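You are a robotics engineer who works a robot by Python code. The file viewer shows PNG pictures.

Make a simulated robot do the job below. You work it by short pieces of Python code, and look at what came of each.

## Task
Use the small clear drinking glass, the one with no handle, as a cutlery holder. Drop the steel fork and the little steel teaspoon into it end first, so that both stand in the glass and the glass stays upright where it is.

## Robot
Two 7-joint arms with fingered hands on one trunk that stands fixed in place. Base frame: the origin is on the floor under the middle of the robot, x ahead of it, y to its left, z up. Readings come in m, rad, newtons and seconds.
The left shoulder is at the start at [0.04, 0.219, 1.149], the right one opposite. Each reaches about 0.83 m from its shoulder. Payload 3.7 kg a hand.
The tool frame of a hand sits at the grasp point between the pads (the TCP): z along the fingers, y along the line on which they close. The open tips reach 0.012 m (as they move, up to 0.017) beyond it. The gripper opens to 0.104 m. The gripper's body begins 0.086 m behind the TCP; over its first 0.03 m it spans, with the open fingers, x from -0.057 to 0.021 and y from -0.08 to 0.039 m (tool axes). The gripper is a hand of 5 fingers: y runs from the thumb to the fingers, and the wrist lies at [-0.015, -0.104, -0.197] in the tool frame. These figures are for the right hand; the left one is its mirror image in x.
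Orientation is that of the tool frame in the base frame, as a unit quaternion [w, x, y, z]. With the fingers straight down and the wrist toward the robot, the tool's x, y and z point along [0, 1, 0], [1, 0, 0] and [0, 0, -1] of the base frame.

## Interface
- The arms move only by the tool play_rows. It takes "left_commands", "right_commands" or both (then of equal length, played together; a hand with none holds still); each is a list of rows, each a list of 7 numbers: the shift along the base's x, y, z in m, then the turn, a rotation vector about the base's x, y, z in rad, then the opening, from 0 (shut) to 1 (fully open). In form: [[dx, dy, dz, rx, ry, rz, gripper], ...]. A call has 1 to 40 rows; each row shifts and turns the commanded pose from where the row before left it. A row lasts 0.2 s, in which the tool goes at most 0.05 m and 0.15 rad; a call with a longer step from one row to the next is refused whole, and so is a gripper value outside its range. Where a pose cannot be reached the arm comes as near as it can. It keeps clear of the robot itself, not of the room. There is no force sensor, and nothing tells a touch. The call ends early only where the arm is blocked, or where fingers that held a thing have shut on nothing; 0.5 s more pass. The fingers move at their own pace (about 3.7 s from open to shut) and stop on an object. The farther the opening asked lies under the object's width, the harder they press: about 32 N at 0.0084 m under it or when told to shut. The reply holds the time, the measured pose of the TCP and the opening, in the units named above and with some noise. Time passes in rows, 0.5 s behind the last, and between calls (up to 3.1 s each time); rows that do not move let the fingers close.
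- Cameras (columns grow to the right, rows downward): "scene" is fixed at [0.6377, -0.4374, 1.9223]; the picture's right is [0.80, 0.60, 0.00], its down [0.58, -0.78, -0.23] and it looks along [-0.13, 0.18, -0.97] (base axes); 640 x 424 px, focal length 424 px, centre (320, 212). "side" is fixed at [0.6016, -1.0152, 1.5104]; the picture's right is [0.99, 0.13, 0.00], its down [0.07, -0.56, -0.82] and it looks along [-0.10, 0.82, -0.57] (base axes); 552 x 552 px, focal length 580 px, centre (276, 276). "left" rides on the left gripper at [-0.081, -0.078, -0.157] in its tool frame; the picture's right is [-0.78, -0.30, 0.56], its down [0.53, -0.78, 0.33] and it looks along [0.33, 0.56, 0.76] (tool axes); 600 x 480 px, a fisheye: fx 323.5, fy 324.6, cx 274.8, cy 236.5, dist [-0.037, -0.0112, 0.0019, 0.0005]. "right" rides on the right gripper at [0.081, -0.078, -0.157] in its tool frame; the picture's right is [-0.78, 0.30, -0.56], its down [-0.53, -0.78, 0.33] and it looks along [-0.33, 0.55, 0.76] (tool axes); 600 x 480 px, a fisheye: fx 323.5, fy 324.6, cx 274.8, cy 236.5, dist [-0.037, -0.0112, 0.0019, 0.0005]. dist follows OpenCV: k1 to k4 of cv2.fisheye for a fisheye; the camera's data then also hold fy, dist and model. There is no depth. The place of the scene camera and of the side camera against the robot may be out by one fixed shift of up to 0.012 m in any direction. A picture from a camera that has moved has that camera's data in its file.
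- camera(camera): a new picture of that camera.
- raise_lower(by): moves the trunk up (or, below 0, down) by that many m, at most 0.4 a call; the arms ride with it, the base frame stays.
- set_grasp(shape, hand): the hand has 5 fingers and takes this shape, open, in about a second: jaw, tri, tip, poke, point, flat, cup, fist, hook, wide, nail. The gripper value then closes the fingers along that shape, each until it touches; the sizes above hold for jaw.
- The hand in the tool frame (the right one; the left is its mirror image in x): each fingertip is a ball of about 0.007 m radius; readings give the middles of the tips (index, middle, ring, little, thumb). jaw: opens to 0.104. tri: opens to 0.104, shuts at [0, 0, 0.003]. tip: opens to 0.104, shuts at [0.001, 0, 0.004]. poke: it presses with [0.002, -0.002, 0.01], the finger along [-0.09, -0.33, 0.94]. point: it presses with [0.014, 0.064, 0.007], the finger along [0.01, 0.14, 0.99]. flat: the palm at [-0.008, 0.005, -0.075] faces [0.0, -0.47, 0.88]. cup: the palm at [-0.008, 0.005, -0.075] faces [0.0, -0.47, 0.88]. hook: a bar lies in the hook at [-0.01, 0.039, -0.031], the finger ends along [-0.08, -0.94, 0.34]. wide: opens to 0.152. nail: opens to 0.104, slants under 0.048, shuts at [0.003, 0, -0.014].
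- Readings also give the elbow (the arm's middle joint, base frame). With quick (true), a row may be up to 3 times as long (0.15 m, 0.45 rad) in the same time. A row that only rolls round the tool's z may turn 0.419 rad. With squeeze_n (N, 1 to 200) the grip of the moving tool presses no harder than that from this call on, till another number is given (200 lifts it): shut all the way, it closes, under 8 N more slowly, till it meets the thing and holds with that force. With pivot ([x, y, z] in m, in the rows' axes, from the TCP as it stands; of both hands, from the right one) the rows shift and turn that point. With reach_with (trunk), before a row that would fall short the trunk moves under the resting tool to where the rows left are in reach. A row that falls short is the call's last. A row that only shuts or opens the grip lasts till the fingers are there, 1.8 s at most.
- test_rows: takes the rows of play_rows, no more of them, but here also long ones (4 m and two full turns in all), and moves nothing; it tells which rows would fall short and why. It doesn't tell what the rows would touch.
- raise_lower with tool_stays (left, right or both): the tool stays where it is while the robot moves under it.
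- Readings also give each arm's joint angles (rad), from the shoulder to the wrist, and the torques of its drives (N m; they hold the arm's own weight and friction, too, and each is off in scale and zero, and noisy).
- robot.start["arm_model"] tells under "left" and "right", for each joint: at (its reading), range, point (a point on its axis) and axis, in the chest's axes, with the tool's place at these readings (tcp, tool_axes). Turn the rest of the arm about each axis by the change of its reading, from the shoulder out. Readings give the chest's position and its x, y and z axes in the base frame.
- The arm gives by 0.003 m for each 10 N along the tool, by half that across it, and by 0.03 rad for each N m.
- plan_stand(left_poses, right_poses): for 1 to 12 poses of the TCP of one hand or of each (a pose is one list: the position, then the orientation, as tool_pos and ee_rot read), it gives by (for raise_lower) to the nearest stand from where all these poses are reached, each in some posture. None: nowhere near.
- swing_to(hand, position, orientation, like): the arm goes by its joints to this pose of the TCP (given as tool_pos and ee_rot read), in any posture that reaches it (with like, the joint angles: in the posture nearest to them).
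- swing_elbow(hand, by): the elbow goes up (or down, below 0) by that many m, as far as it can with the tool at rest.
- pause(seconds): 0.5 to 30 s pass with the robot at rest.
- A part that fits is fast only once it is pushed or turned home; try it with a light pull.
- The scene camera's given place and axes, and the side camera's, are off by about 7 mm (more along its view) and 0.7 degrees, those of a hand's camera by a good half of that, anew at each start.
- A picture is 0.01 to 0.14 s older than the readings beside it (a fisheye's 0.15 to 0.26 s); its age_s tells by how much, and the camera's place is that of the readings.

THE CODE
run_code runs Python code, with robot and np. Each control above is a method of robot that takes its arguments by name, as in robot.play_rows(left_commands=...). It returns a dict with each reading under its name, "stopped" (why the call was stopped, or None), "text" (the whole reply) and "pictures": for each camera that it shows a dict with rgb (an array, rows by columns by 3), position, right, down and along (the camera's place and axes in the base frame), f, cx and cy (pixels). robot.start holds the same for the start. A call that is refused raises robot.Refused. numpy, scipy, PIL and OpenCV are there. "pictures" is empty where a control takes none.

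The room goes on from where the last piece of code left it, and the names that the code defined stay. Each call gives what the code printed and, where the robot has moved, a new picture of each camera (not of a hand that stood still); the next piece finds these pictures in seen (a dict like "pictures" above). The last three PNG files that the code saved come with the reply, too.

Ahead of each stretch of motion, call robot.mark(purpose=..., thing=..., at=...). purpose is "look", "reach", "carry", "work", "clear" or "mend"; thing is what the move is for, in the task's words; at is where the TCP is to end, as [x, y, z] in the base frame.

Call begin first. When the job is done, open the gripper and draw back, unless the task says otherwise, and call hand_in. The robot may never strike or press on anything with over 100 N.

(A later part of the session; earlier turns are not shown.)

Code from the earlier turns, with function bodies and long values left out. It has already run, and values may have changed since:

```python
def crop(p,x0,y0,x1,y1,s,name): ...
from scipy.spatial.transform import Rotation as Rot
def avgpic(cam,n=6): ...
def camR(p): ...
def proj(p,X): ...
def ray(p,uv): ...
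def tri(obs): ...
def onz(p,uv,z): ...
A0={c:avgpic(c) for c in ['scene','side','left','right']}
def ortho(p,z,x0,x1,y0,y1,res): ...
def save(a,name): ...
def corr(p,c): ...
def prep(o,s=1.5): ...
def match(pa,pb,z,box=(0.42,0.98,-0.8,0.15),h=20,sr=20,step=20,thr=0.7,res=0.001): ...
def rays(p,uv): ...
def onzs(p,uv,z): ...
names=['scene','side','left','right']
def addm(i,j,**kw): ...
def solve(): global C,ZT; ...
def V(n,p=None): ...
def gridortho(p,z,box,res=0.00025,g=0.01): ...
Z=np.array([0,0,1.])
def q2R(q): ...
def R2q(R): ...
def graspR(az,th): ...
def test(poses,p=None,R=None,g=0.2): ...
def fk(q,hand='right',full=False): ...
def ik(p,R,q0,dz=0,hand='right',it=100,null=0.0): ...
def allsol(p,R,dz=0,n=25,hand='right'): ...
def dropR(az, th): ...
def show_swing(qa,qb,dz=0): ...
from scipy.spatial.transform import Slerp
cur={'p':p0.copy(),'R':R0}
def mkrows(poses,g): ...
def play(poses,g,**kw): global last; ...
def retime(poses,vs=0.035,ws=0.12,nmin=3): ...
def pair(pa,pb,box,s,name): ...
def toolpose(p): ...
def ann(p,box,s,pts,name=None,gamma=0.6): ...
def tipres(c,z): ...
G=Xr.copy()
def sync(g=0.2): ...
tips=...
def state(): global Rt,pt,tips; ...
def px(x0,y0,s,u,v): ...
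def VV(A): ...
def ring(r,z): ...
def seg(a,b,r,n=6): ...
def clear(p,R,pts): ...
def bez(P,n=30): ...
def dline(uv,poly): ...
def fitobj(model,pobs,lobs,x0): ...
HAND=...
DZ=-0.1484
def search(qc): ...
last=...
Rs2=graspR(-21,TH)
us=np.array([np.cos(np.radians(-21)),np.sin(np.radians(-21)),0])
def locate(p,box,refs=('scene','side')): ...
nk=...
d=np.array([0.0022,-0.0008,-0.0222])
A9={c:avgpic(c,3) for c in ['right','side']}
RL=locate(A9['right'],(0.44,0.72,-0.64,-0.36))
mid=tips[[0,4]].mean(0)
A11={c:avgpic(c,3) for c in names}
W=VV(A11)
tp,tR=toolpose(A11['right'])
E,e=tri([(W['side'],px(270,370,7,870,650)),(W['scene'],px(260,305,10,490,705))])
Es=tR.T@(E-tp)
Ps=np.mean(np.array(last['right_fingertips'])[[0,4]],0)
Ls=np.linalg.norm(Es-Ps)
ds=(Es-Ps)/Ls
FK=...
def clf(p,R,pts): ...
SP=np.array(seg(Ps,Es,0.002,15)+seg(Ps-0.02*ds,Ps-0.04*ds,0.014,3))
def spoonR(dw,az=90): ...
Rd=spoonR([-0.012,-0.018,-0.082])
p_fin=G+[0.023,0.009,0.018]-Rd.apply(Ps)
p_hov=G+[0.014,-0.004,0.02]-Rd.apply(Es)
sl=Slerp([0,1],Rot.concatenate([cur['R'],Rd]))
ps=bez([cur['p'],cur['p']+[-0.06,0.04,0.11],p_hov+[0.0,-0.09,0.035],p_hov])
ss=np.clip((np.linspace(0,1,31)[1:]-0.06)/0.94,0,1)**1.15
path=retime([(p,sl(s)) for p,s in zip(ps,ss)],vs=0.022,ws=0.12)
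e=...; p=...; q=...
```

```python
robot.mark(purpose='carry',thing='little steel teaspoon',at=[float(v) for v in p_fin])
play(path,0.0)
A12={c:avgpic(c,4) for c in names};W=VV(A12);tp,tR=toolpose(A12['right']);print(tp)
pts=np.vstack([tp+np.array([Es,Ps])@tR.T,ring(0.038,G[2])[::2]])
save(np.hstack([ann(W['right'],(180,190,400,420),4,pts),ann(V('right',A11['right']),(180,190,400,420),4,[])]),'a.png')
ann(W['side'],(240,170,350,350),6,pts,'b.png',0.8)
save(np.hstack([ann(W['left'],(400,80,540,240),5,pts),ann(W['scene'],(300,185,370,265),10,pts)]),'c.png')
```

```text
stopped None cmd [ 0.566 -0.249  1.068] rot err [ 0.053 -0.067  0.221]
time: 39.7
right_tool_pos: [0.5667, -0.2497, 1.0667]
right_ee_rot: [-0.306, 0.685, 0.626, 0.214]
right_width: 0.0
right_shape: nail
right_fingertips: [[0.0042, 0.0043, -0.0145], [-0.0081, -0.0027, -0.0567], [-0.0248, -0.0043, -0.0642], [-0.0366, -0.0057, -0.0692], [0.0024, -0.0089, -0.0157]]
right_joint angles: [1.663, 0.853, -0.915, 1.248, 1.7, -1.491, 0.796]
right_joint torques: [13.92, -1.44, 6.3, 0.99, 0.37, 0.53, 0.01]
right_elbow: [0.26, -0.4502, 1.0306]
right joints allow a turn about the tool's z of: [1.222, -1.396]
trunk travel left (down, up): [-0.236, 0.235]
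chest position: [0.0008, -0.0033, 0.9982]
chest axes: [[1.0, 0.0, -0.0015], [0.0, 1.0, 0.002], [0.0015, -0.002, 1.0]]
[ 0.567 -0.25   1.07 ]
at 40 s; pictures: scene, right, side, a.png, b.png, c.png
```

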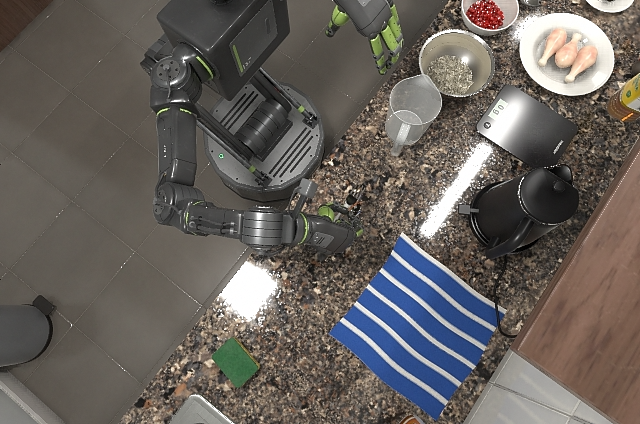

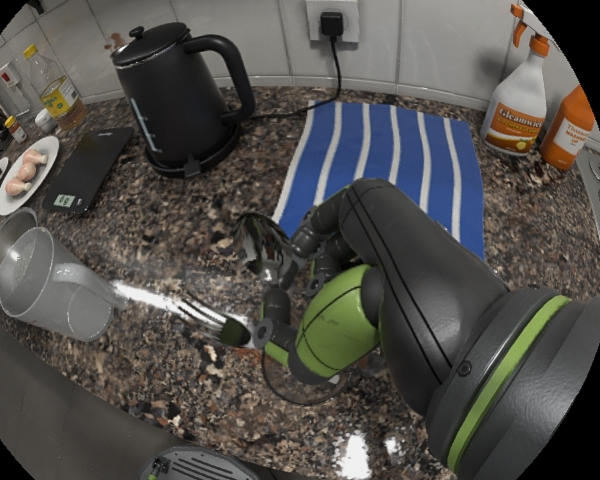

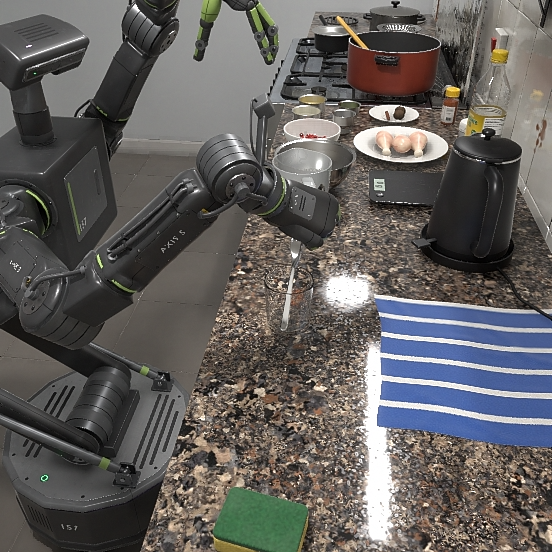

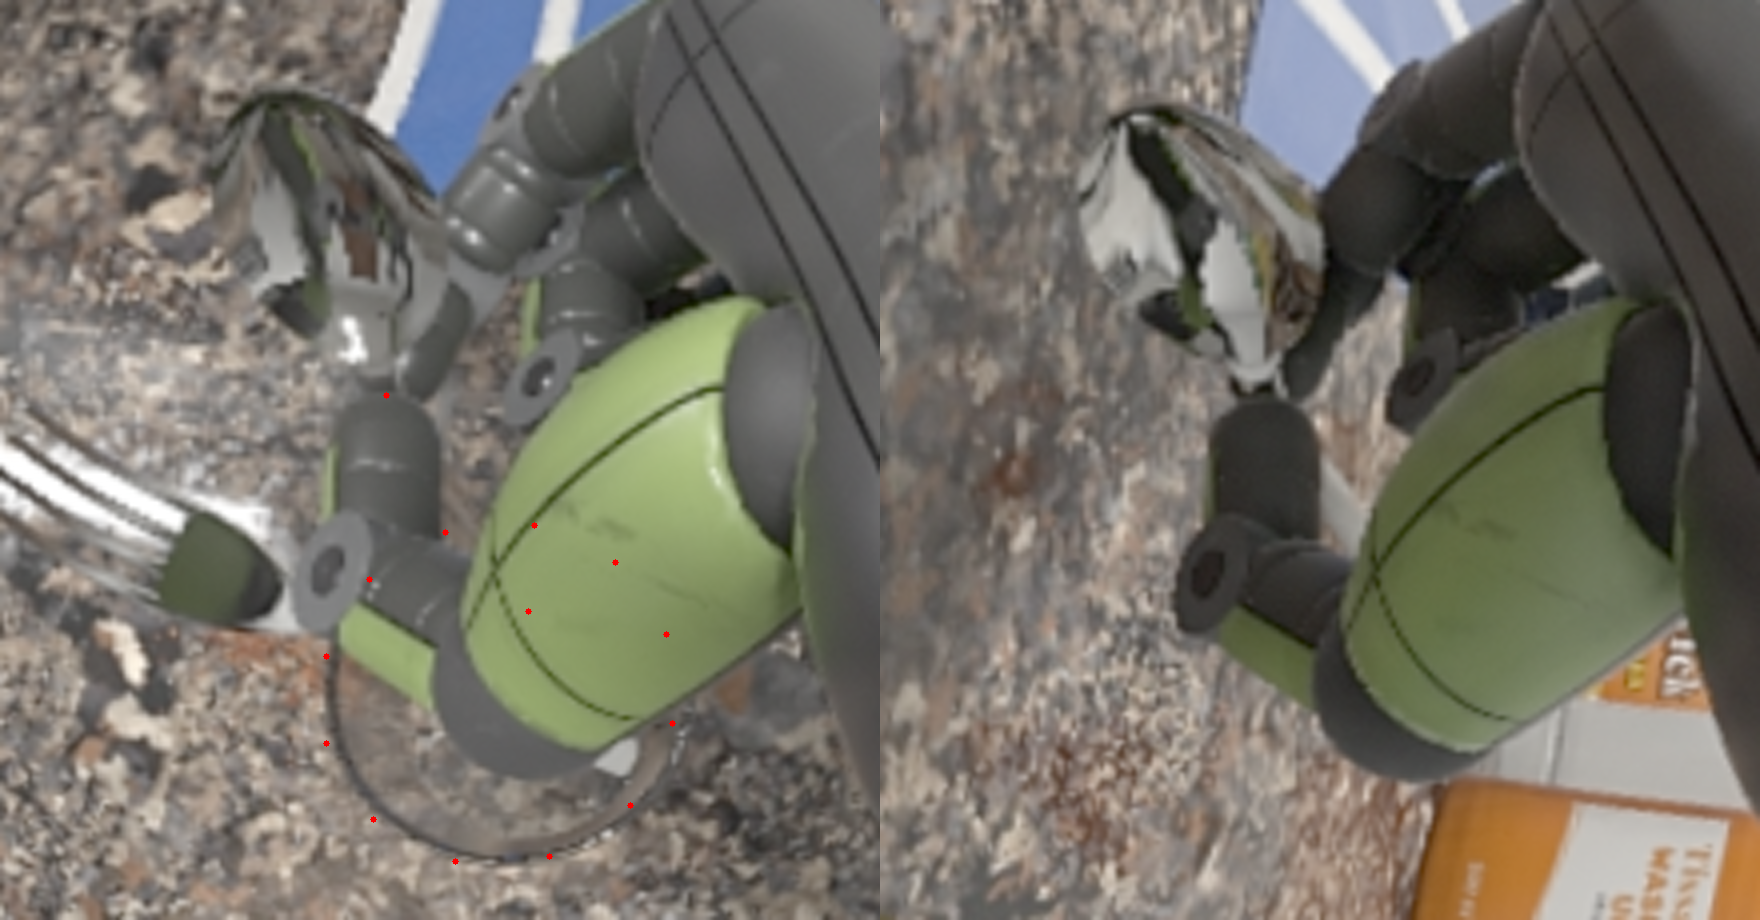

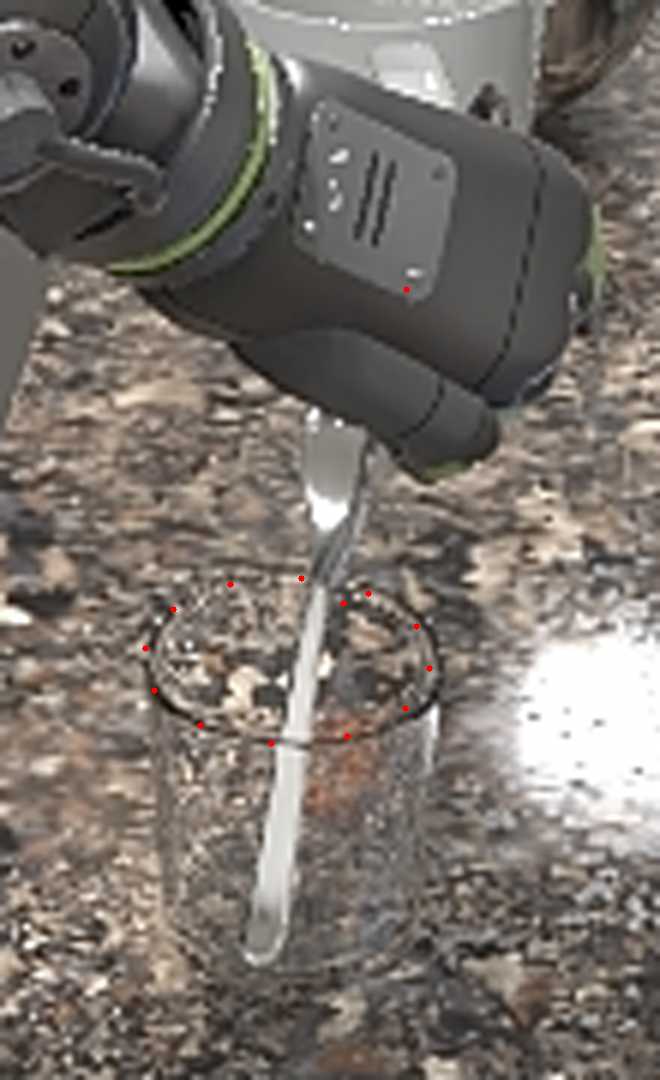

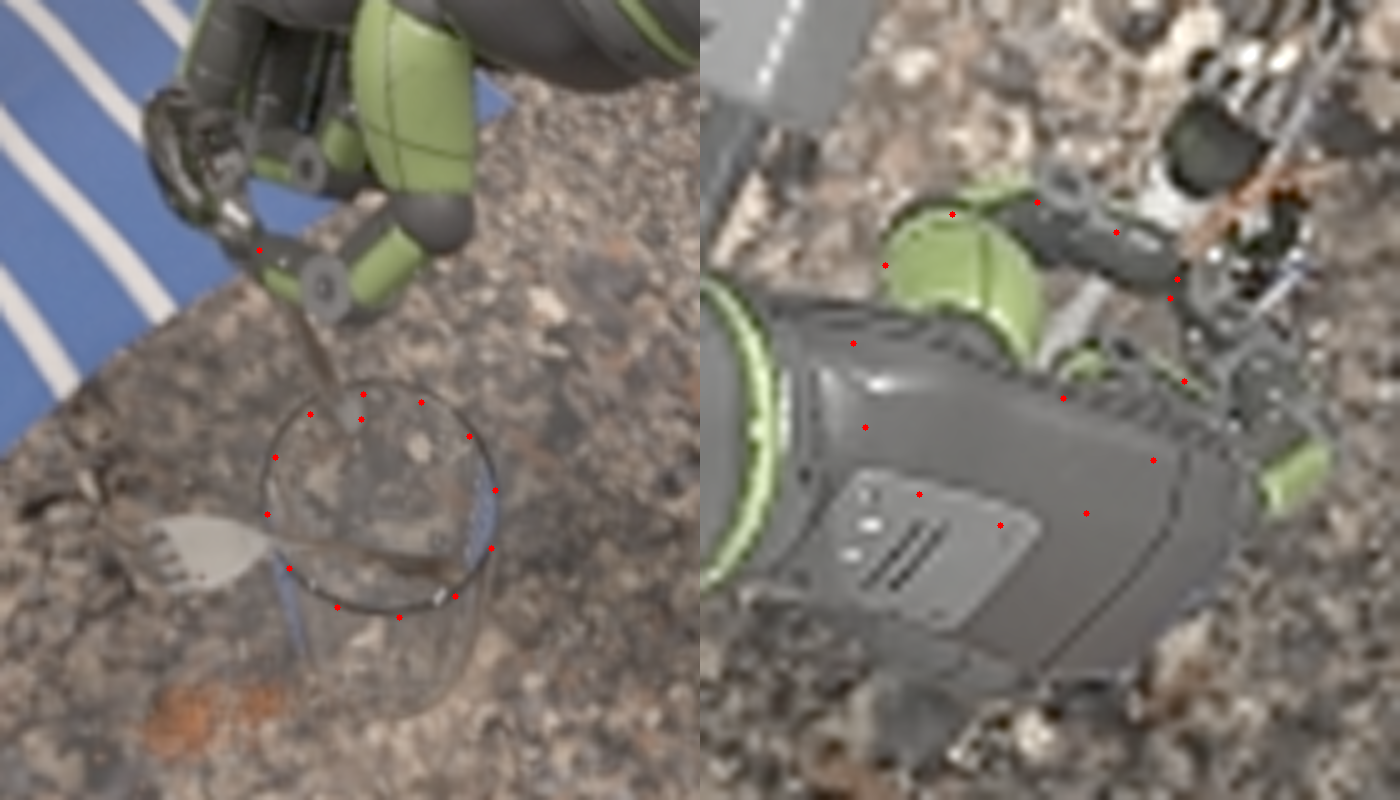

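```python
np.set_printoptions(precision=4)
E,e=tri([(W['left'],px(400,80,5,352,432)),(W['side'],px(240,170,6,330,590))]);print('end',E,e)
G2,e=tri([(W['left'],px(400,80,5,380,497)),(W['side'],px(240,170,6,293,660)),(V('scene'),px(300,145,7,223,543))]);print('glass',G2,e,G)
print('end rel glass',E-G2,'planned',cur['p']+Rd.apply(Es)-G)
dG=G2-G;FK[:,:3]+=dG;G=G2.copy()
Es2=Rd.inv().apply(E-cur['p']);SP=np.array(seg(Ps,Es2,0.002,15))
print(Es2,np.linalg.norm(Es2-Ps))
p_fin=G+[0.026,0.007,0.0175]-Rd.apply(Ps)
path=retime([(cur['p']+(p_fin-cur['p'])*np.array([0.9,0.4,0.4]),Rd),(p_fin,Rd)],vs=0.015)
ok=True
for p,R in path:
    c=[clear(p,R,HAND)[0],clf(p,R,HAND),clear(p,R,SP)[0],clf(p,R,SP)];print(p+R.apply(Es2)-G,np.array(c));ok&=min(c)>0.003
t=robot.test_rows(right_commands=mkrows(path,0))['text']
if ok and 'every row is in reach' in t:
    robot.mark(purpose='carry',thing='little steel teaspoon',at=[float(v) for v in p_fin])
    play(path,0.0)
    A13={c:avgpic(c,3) for c in names};W=VV(A13)
    ann(W['right'],(130,190,400,440),3.5,[],'a.png')
    ann(W['side'],(240,190,350,350),6,[],'b.png',0.8)
    ann(W['left'],(400,100,540,240),6,[],'c.png')
```

```text
end [ 0.5509 -0.2693  1.    ] [array([0.5, 0.4]), array([ 0.6, -0.2])]
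glass [ 0.5407 -0.271   0.9766] [array([ 0.4, -0.4]), array([-0. ,  0.4]), array([ 0.3, -0.4])] [ 0.5389 -0.2697  0.977 ]
end rel glass [0.0101 0.0017 0.0233] planned [ 0.014 -0.004  0.02 ]
[-0.0627 -0.0044  0.036 ] 0.08355218228474981
[0.0104 0.0012 0.0185] [0.0825 0.0514 0.0302 0.0318]
[0.0109 0.0002 0.0088] [0.0732 0.0485 0.0255 0.0268]
[ 0.0114 -0.0012 -0.0056] [0.0594 0.0442 0.0222 0.0197]
[ 0.0116 -0.0027 -0.0201] [0.0459 0.0396 0.0195 0.0131]
[ 0.0116 -0.0041 -0.0346] [0.0331 0.0353 0.0169 0.0077]
[ 0.0117 -0.0056 -0.0491] [0.0203 0.0301 0.0141 0.0056]
[ 0.0117 -0.0066 -0.0588] [0.0107 0.0247 0.0125 0.0071]
[ 0.0117 -0.0071 -0.0636] [0.0059 0.0221 0.0117 0.0078]
stopped None cmd [ 0.568  -0.2575  0.9807] rot err [0.085  0.1183 0.2017]
time: 41.6
right_tool_pos: [0.5679, -0.2564, 0.9798]
right_ee_rot: [-0.307, 0.685, 0.625, 0.213]
right_width: 0.0
right_shape: nail
right_fingertips: [[0.0042, 0.0043, -0.0145], [-0.0081, -0.0027, -0.0567], [-0.0248, -0.0043, -0.0642], [-0.0366, -0.0057, -0.0692], [0.0024, -0.0089, -0.0157]]
right_joint angles: [1.457, 0.967, -0.935, 1.398, 1.721, -1.309, 0.752]
right_joint torques: [12.54, 1.29, 7.45, 1.05, 0.41, 0.64, -0.08]
right_elbow: [0.2364, -0.4718, 0.9877]
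right joints allow a turn about the tool's z of: [1.571, -1.571]
trunk travel left (down, up): [-0.236, 0.235]
chest position: [0.0014, -0.0019, 0.9978]
chest axes: [[1.0, 0.0, -0.0014], [0.0, 1.0, 0.0021], [0.0014, -0.0021, 1.0]]
at 42 s; pictures: scene, right, side, a.png, b.png, c.png
```

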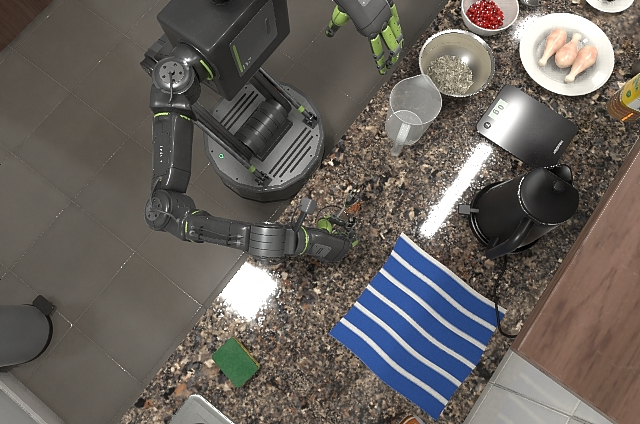

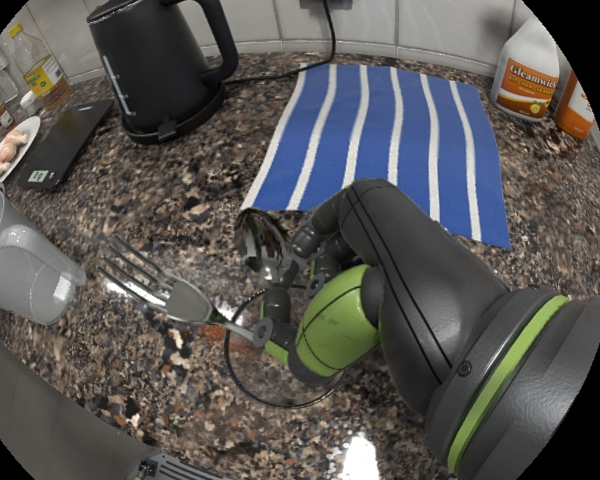

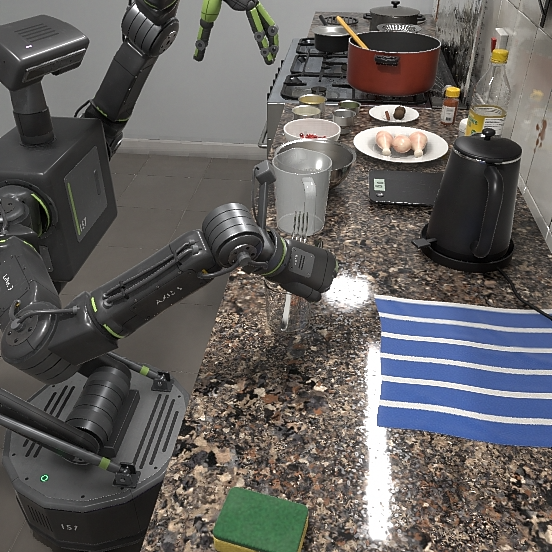

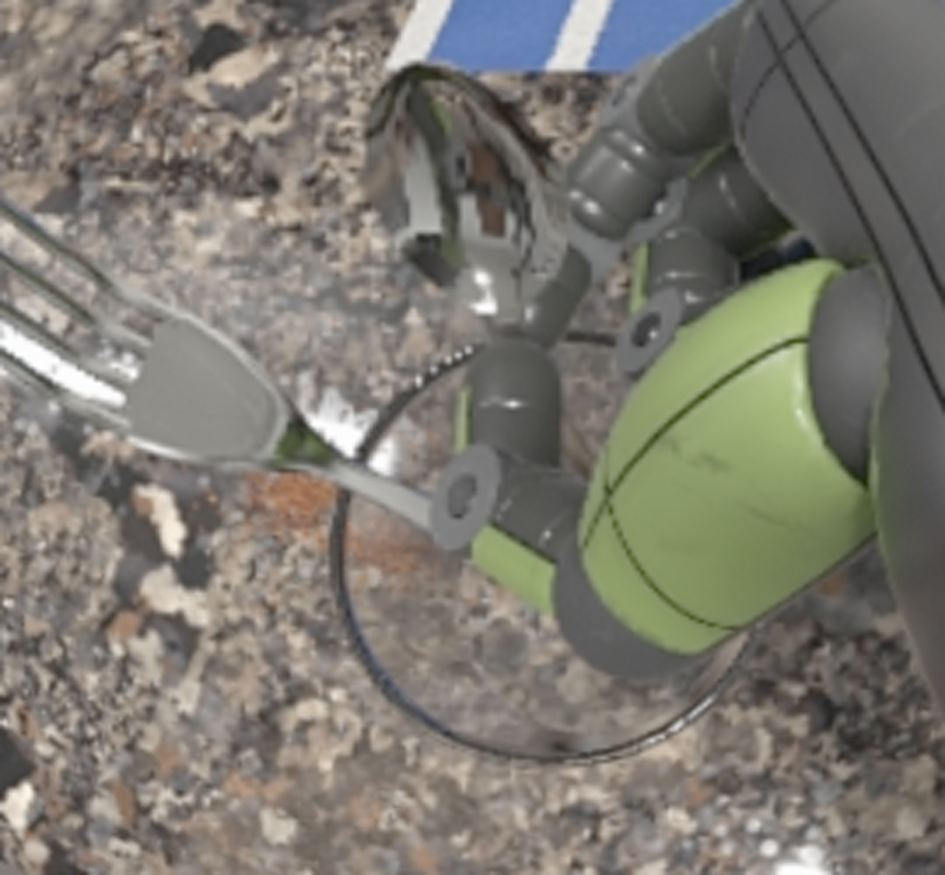

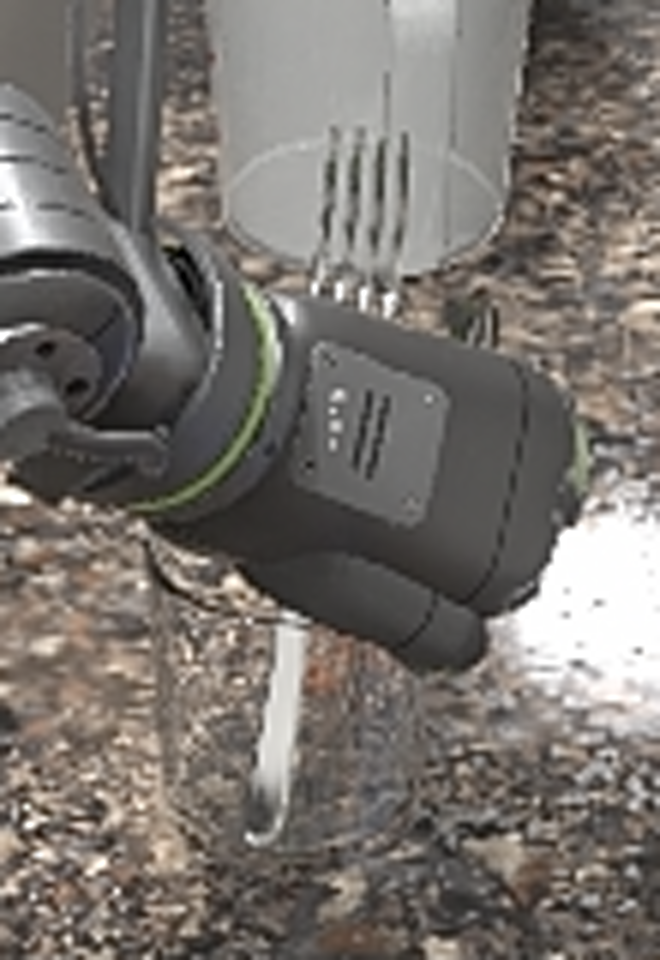

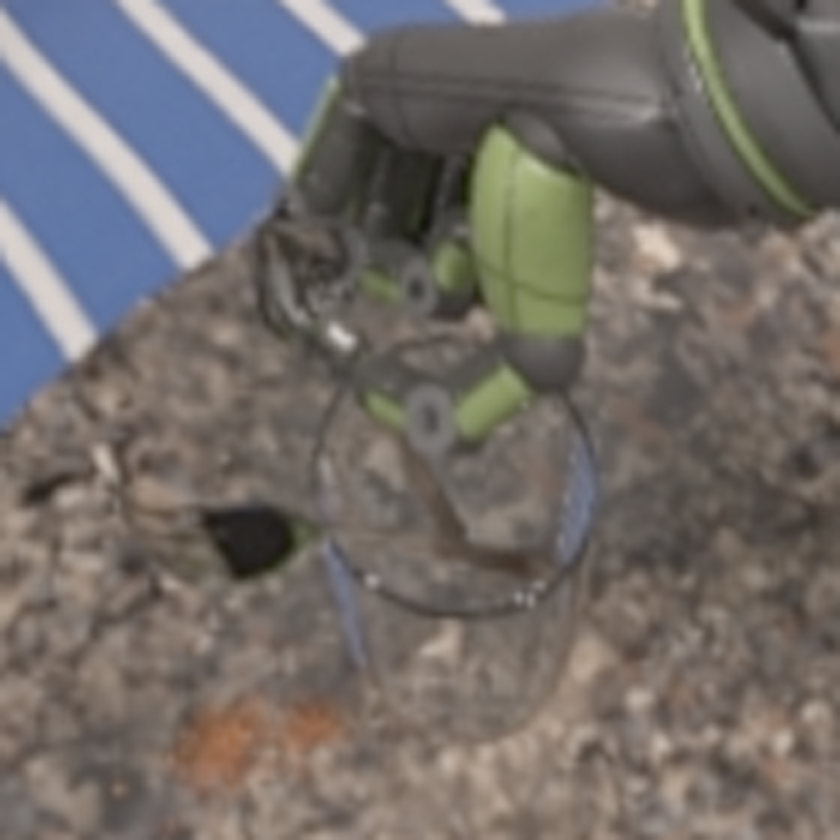

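```python
robot.mark(purpose='clear',thing='little steel teaspoon',at=[float(v) for v in cur['p']])
play([(cur['p'],cur['R'])],0.36)
A14={c:avgpic(c,3) for c in names};W=VV(A14)
ann(W['right'],(130,190,400,440),3.5,[],'a.png')
ann(W['side'],(240,190,350,350),6,[],'b.png',0.8)
save(np.hstack([ann(W['left'],(400,100,540,240),6,[]),ann(W['scene'],(305,185,375,255),12,[])]),'c.png')
```

```text
stopped None cmd [ 0.568  -0.2575  0.9807] rot err [0.1319 0.0046 0.2451]
time: 43.1
right_tool_pos: [0.5679, -0.2563, 0.9799]
right_ee_rot: [-0.307, 0.685, 0.626, 0.214]
right_width: 0.0379
right_shape: nail
right_fingertips: [[0.0017, 0.0254, -0.0147], [-0.0075, -0.004, -0.0475], [-0.025, -0.0064, -0.0573], [-0.0358, -0.0078, -0.0619], [0.0021, -0.0264, -0.0152]]
right_joint angles: [1.457, 0.967, -0.935, 1.398, 1.719, -1.311, 0.754]
right_joint torques: [12.85, 0.89, 6.99, 0.76, 0.33, 0.57, -0.03]
right_elbow: [0.2364, -0.4718, 0.9877]
right joints allow a turn about the tool's z of: [1.571, -1.571]
trunk travel left (down, up): [-0.236, 0.235]
chest position: [0.0014, -0.0018, 0.9978]
chest axes: [[1.0, 0.0, -0.0014], [0.0, 1.0, 0.0021], [0.0014, -0.0021, 1.0]]
at 43 s; pictures: scene, right, side, a.png, b.png, c.png
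```

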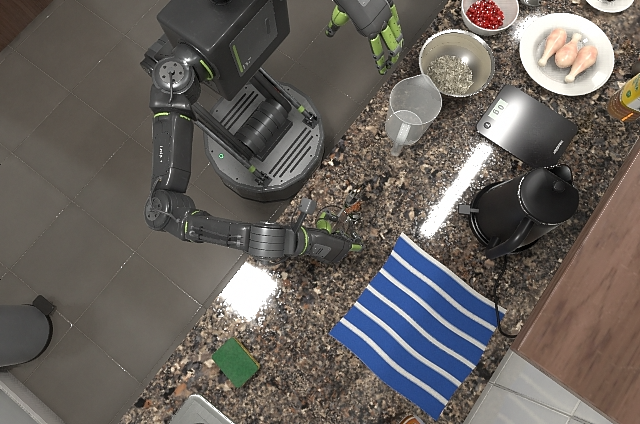

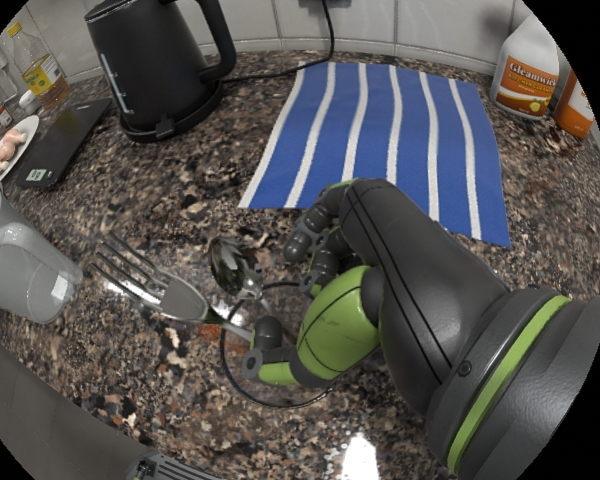

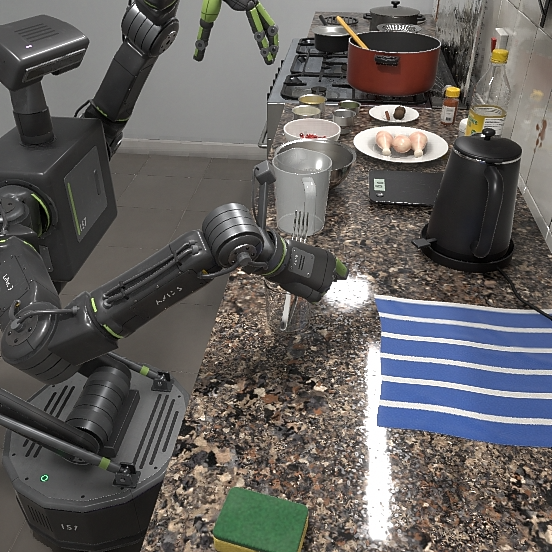

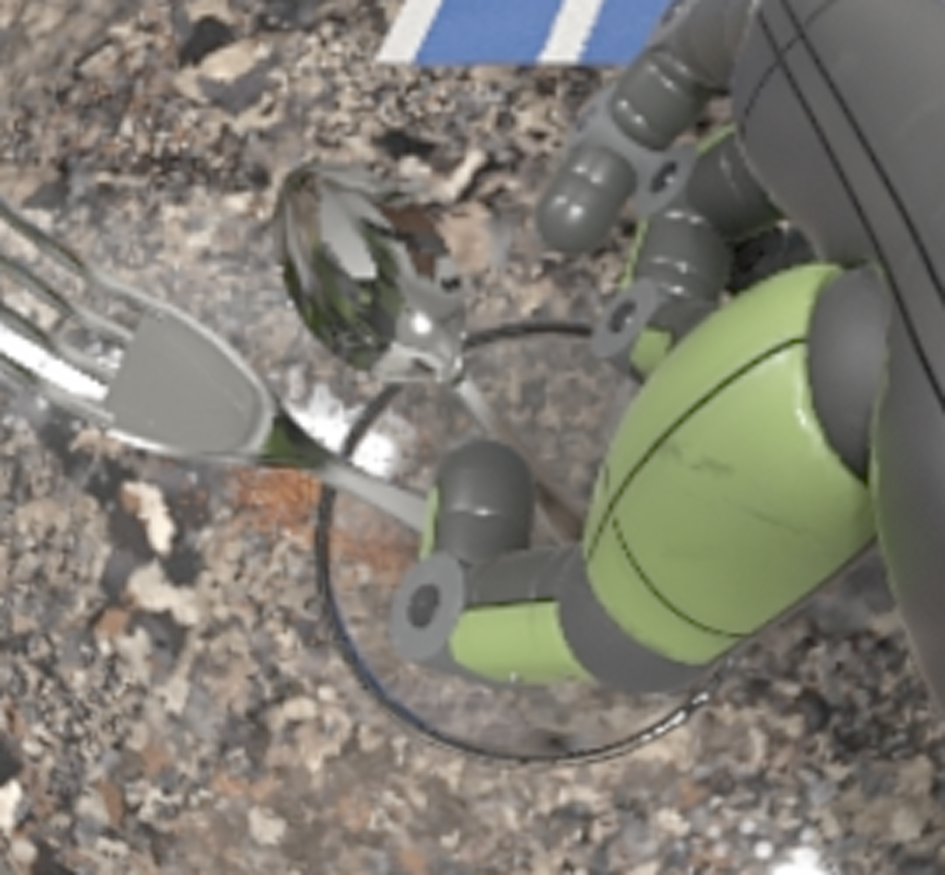

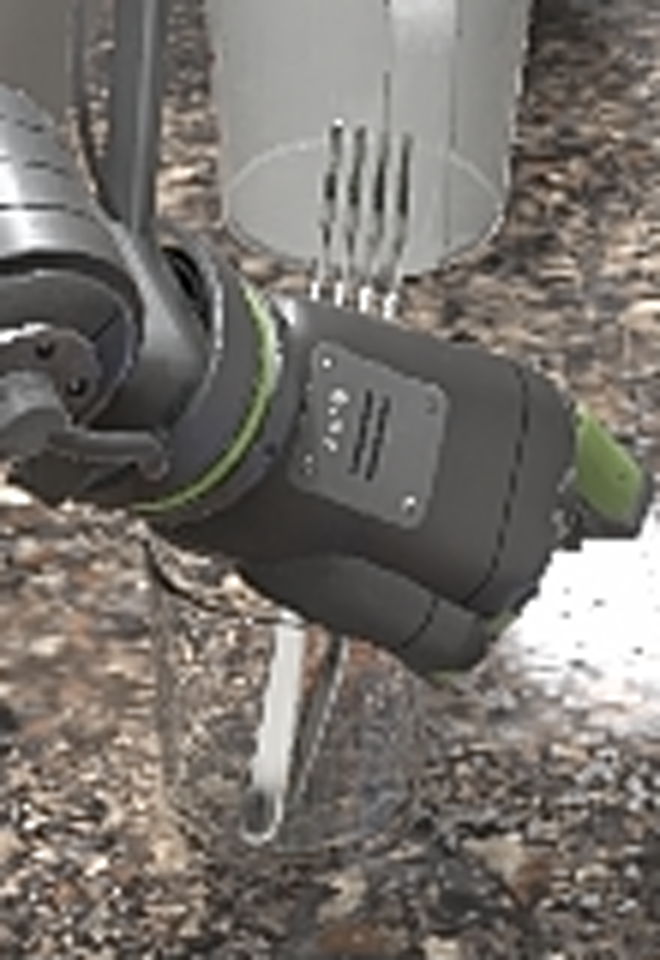

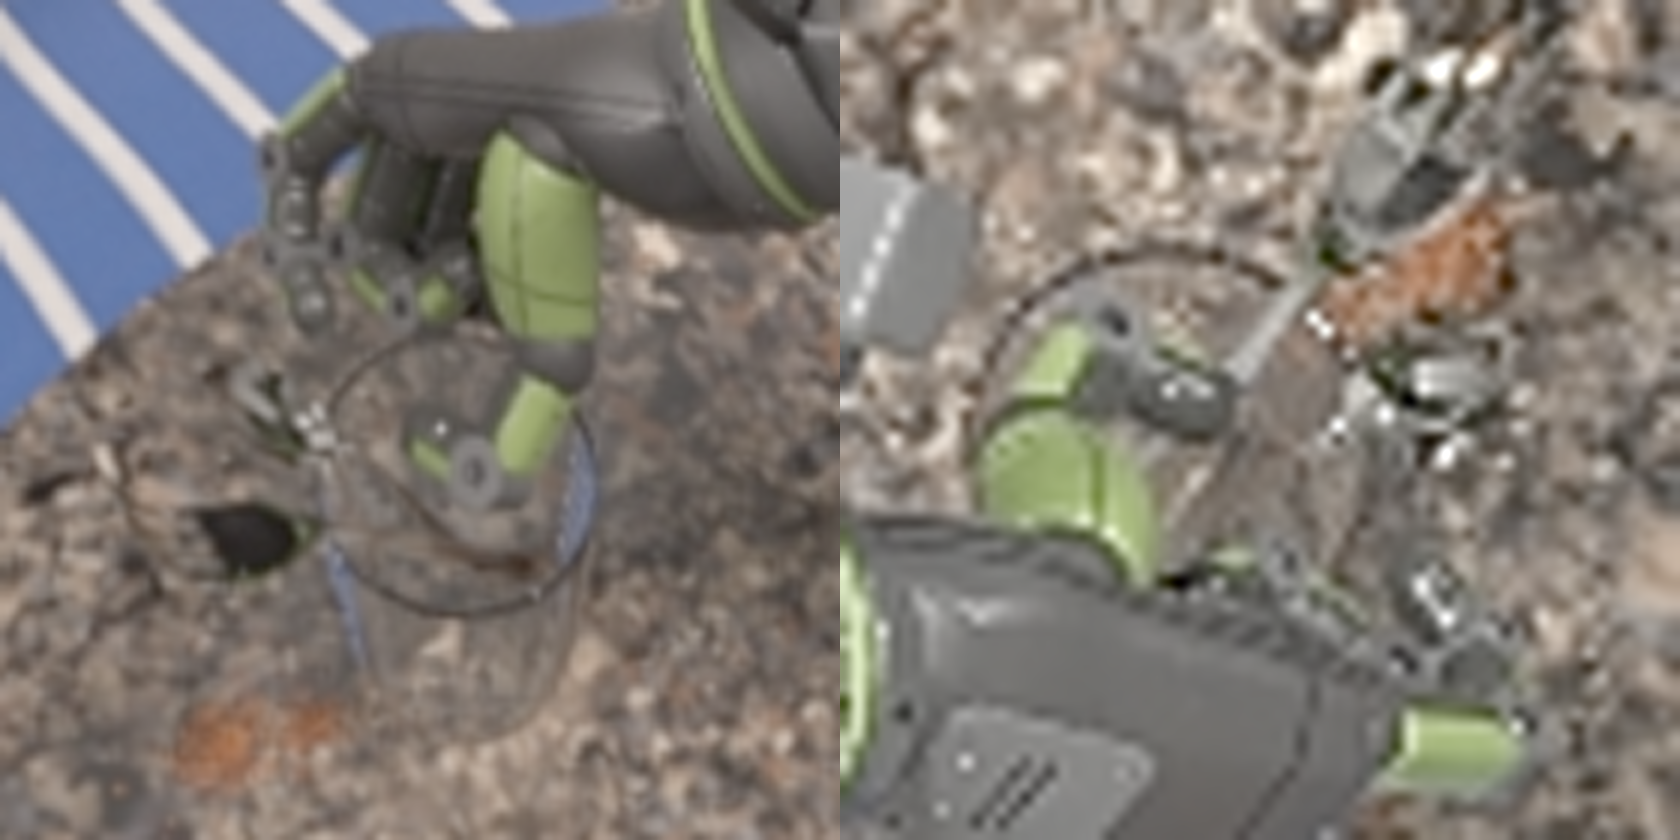

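```python
pe=cur['p']+[-0.08,-0.15,0.14]
path=retime([(p,cur['R']) for p in bez([cur['p'],cur['p']+[0,-0.04,0.07],pe],12)],vs=0.022)
gs=[0.36]*3+[1.0]*(len(path)-3)
t=robot.test_rows(right_commands=mkrows(path,gs))['text'];print(t)
assert 'every row is in reach' in t
robot.mark(purpose='clear',thing='little steel teaspoon',at=[float(v) for v in pe])
play(path,gs)
A15={c:avgpic(c,4) for c in names};W=VV(A15)
pair(A0['scene'],A15['scene'],(200,0,640,424),1.4,'a.png')
save(np.hstack([ann(W['side'],(240,190,350,350),6,[],gamma=0.8),ann(W['left'],(390,100,540,260),6,[])]),'b.png')
pair(A0['scene'],A15['scene'],(300,65,450,255),4,'c.png')
```

```text
every row is in reach
right fingertips at the last pose, as now bent (base frame): [[0.515, -0.417, 1.128], [0.487, -0.447, 1.151], [0.484, -0.465, 1.146], [0.481, -0.476, 1.143], [0.463, -0.416, 1.137]]
stopped None cmd [ 0.488  -0.4075  1.1207] rot err [ 0.1494 -0.1106  0.1071]
time: 46.1
right_tool_pos: [0.4878, -0.4069, 1.1213]
right_ee_rot: [-0.306, 0.685, 0.625, 0.215]
right_width: 0.0981
right_shape: nail
right_fingertips: [[0.0003, 0.0575, 0.0023], [-0.0091, -0.0046, -0.0468], [-0.0247, -0.0076, -0.0555], [-0.0375, -0.0083, -0.0619], [0.0, -0.0594, 0.0019]]
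right_joint angles: [1.831, 1.021, -0.827, 0.976, 1.742, -1.824, 0.51]
right_joint torques: [11.11, -3.37, 4.18, 1.78, 0.51, 0.47, 0.0]
right_elbow: [0.2061, -0.4813, 1.0555]
right joints allow a turn about the tool's z of: [1.047, -1.047]
trunk travel left (down, up): [-0.236, 0.235]
chest position: [0.001, -0.0023, 0.9978]
chest axes: [[1.0, 0.0, -0.001], [0.0, 1.0, 0.0025], [0.001, -0.0025, 1.0]]
at 46 s; pictures: scene, right, side, a.png, b.png, c.png
```

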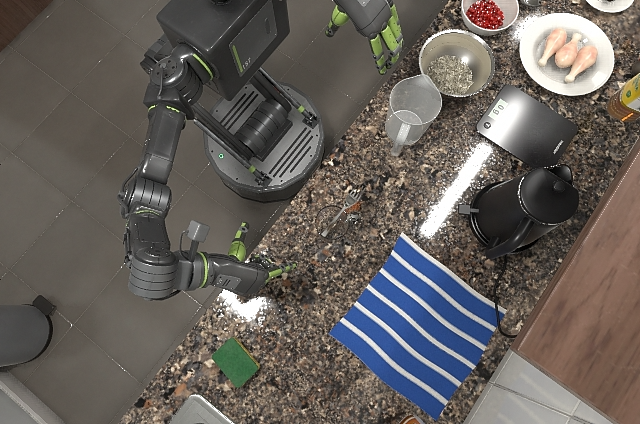

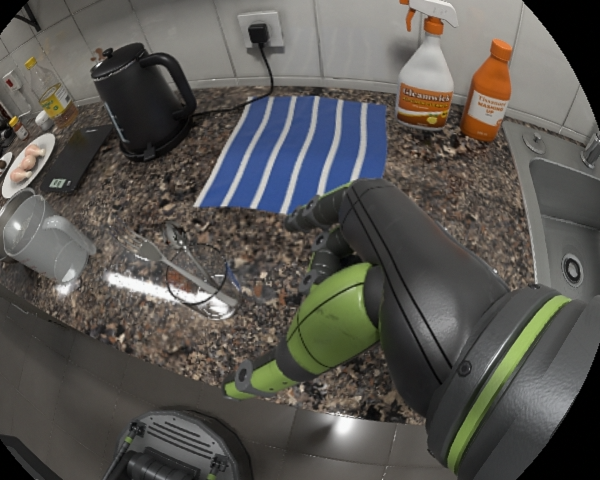

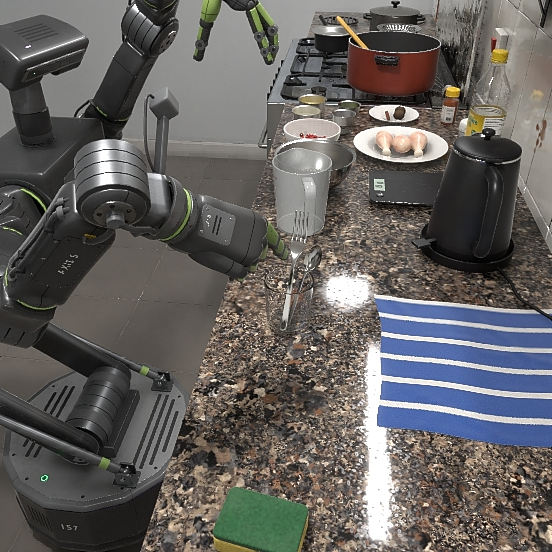

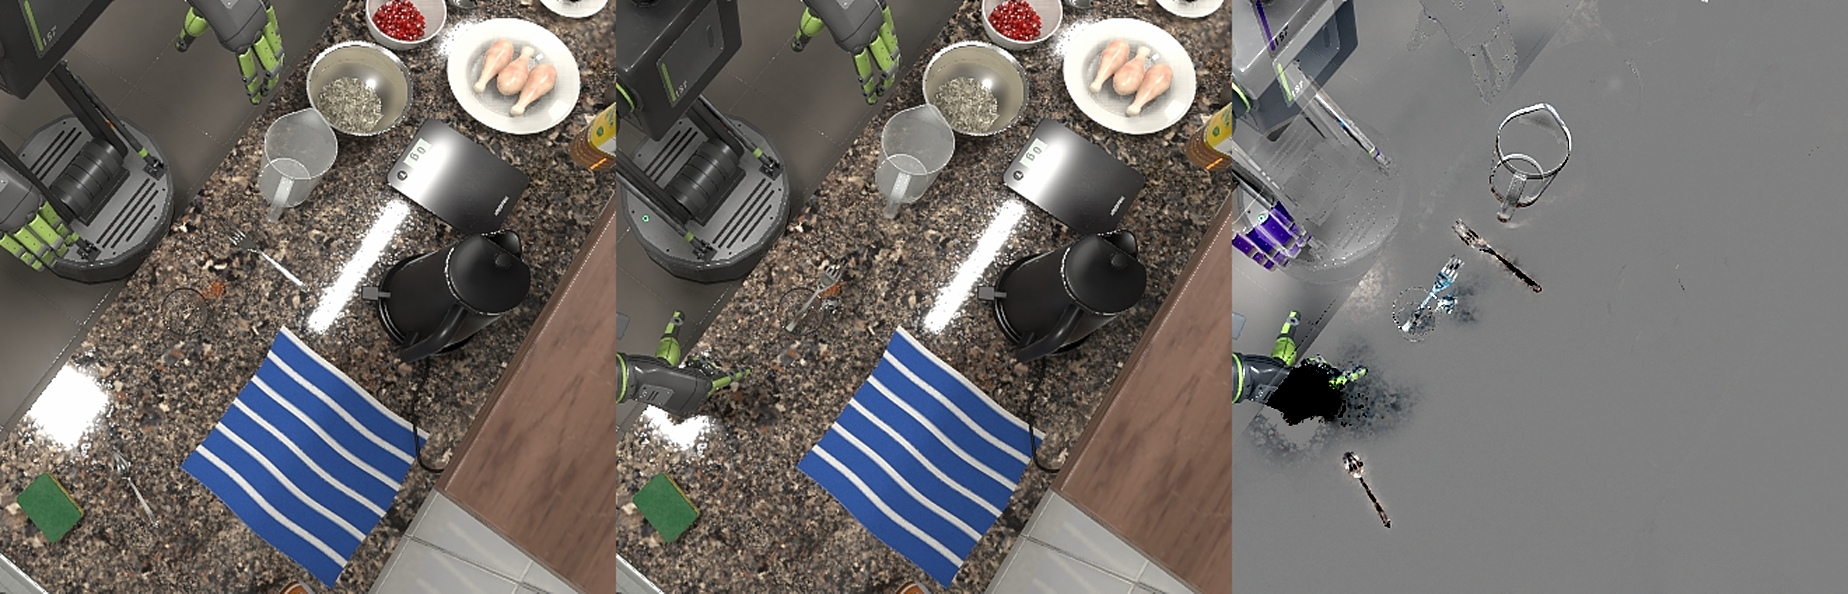

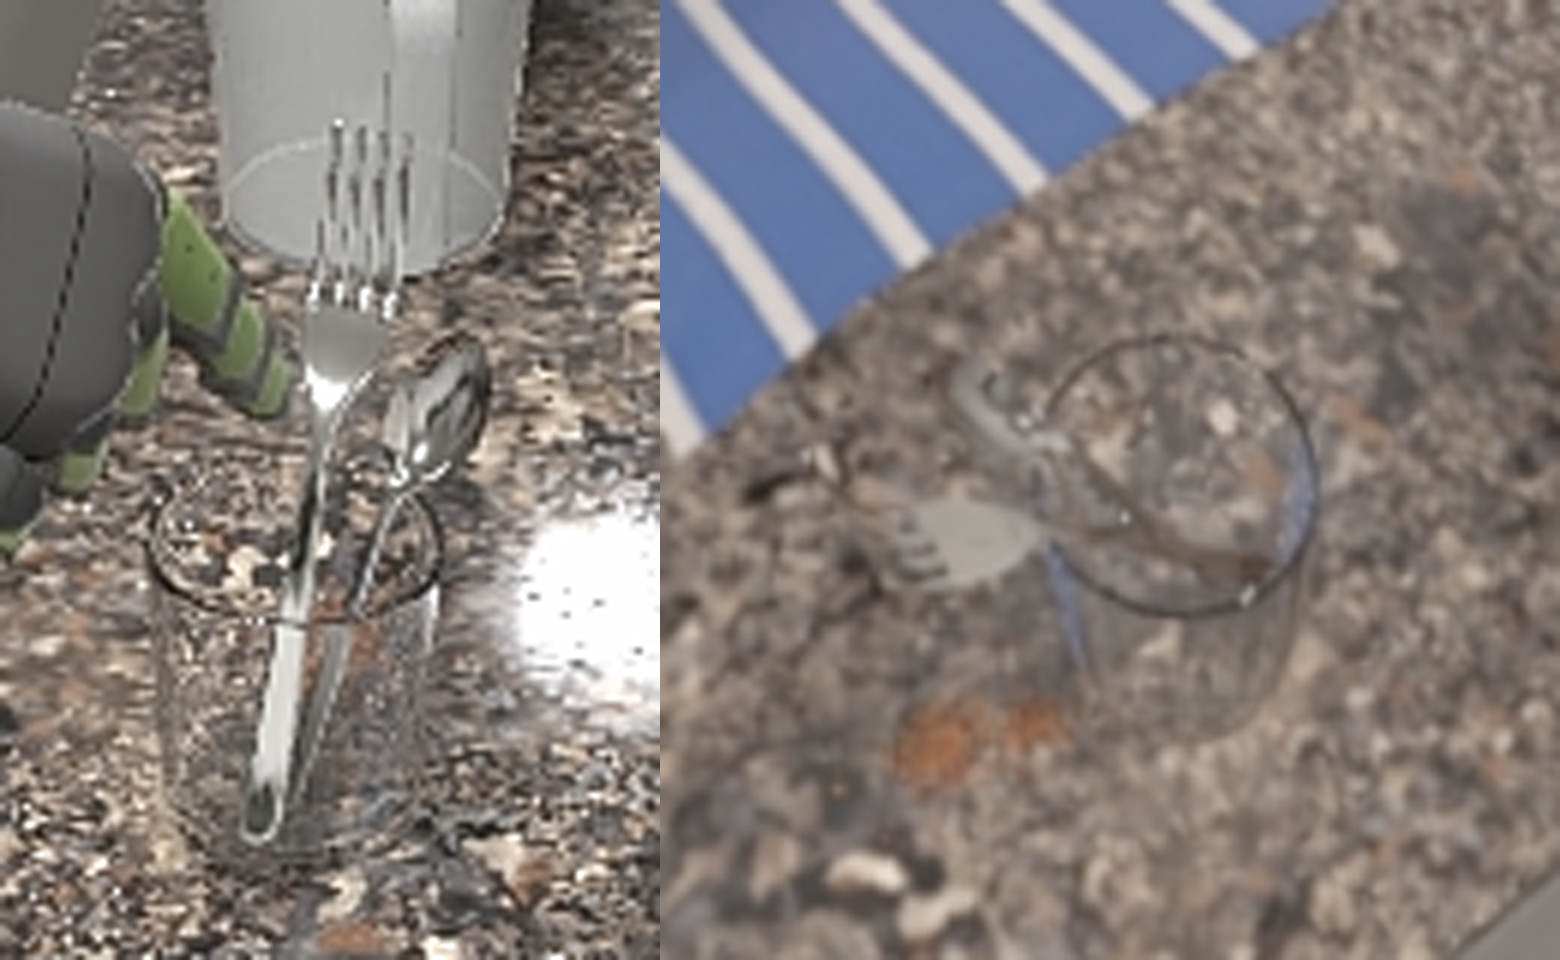

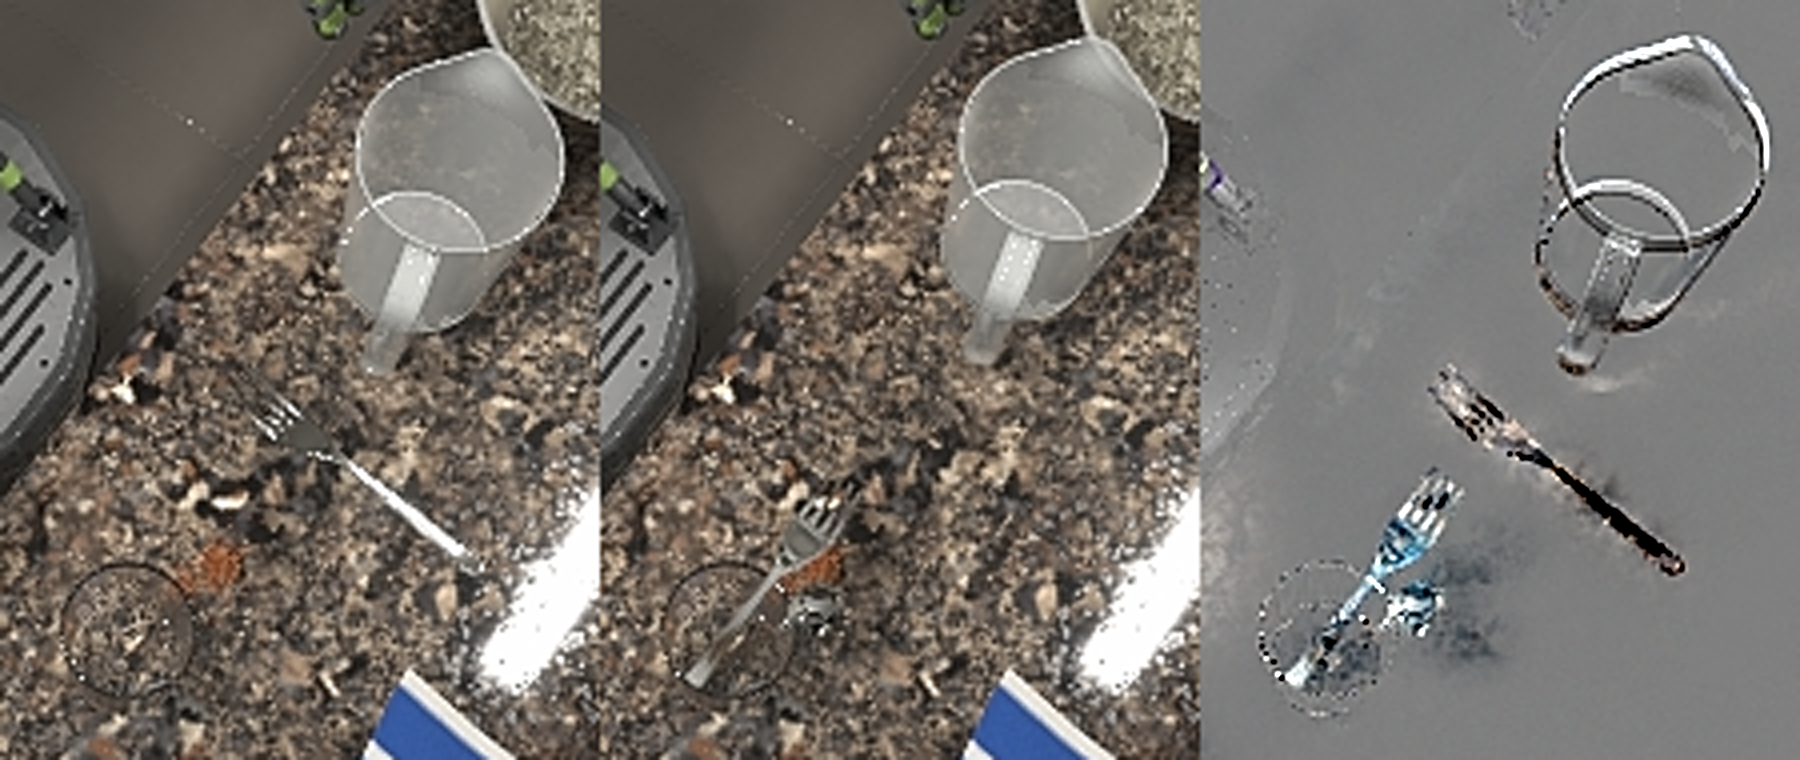

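Request:
hand_in()

```text
Handed in.
```

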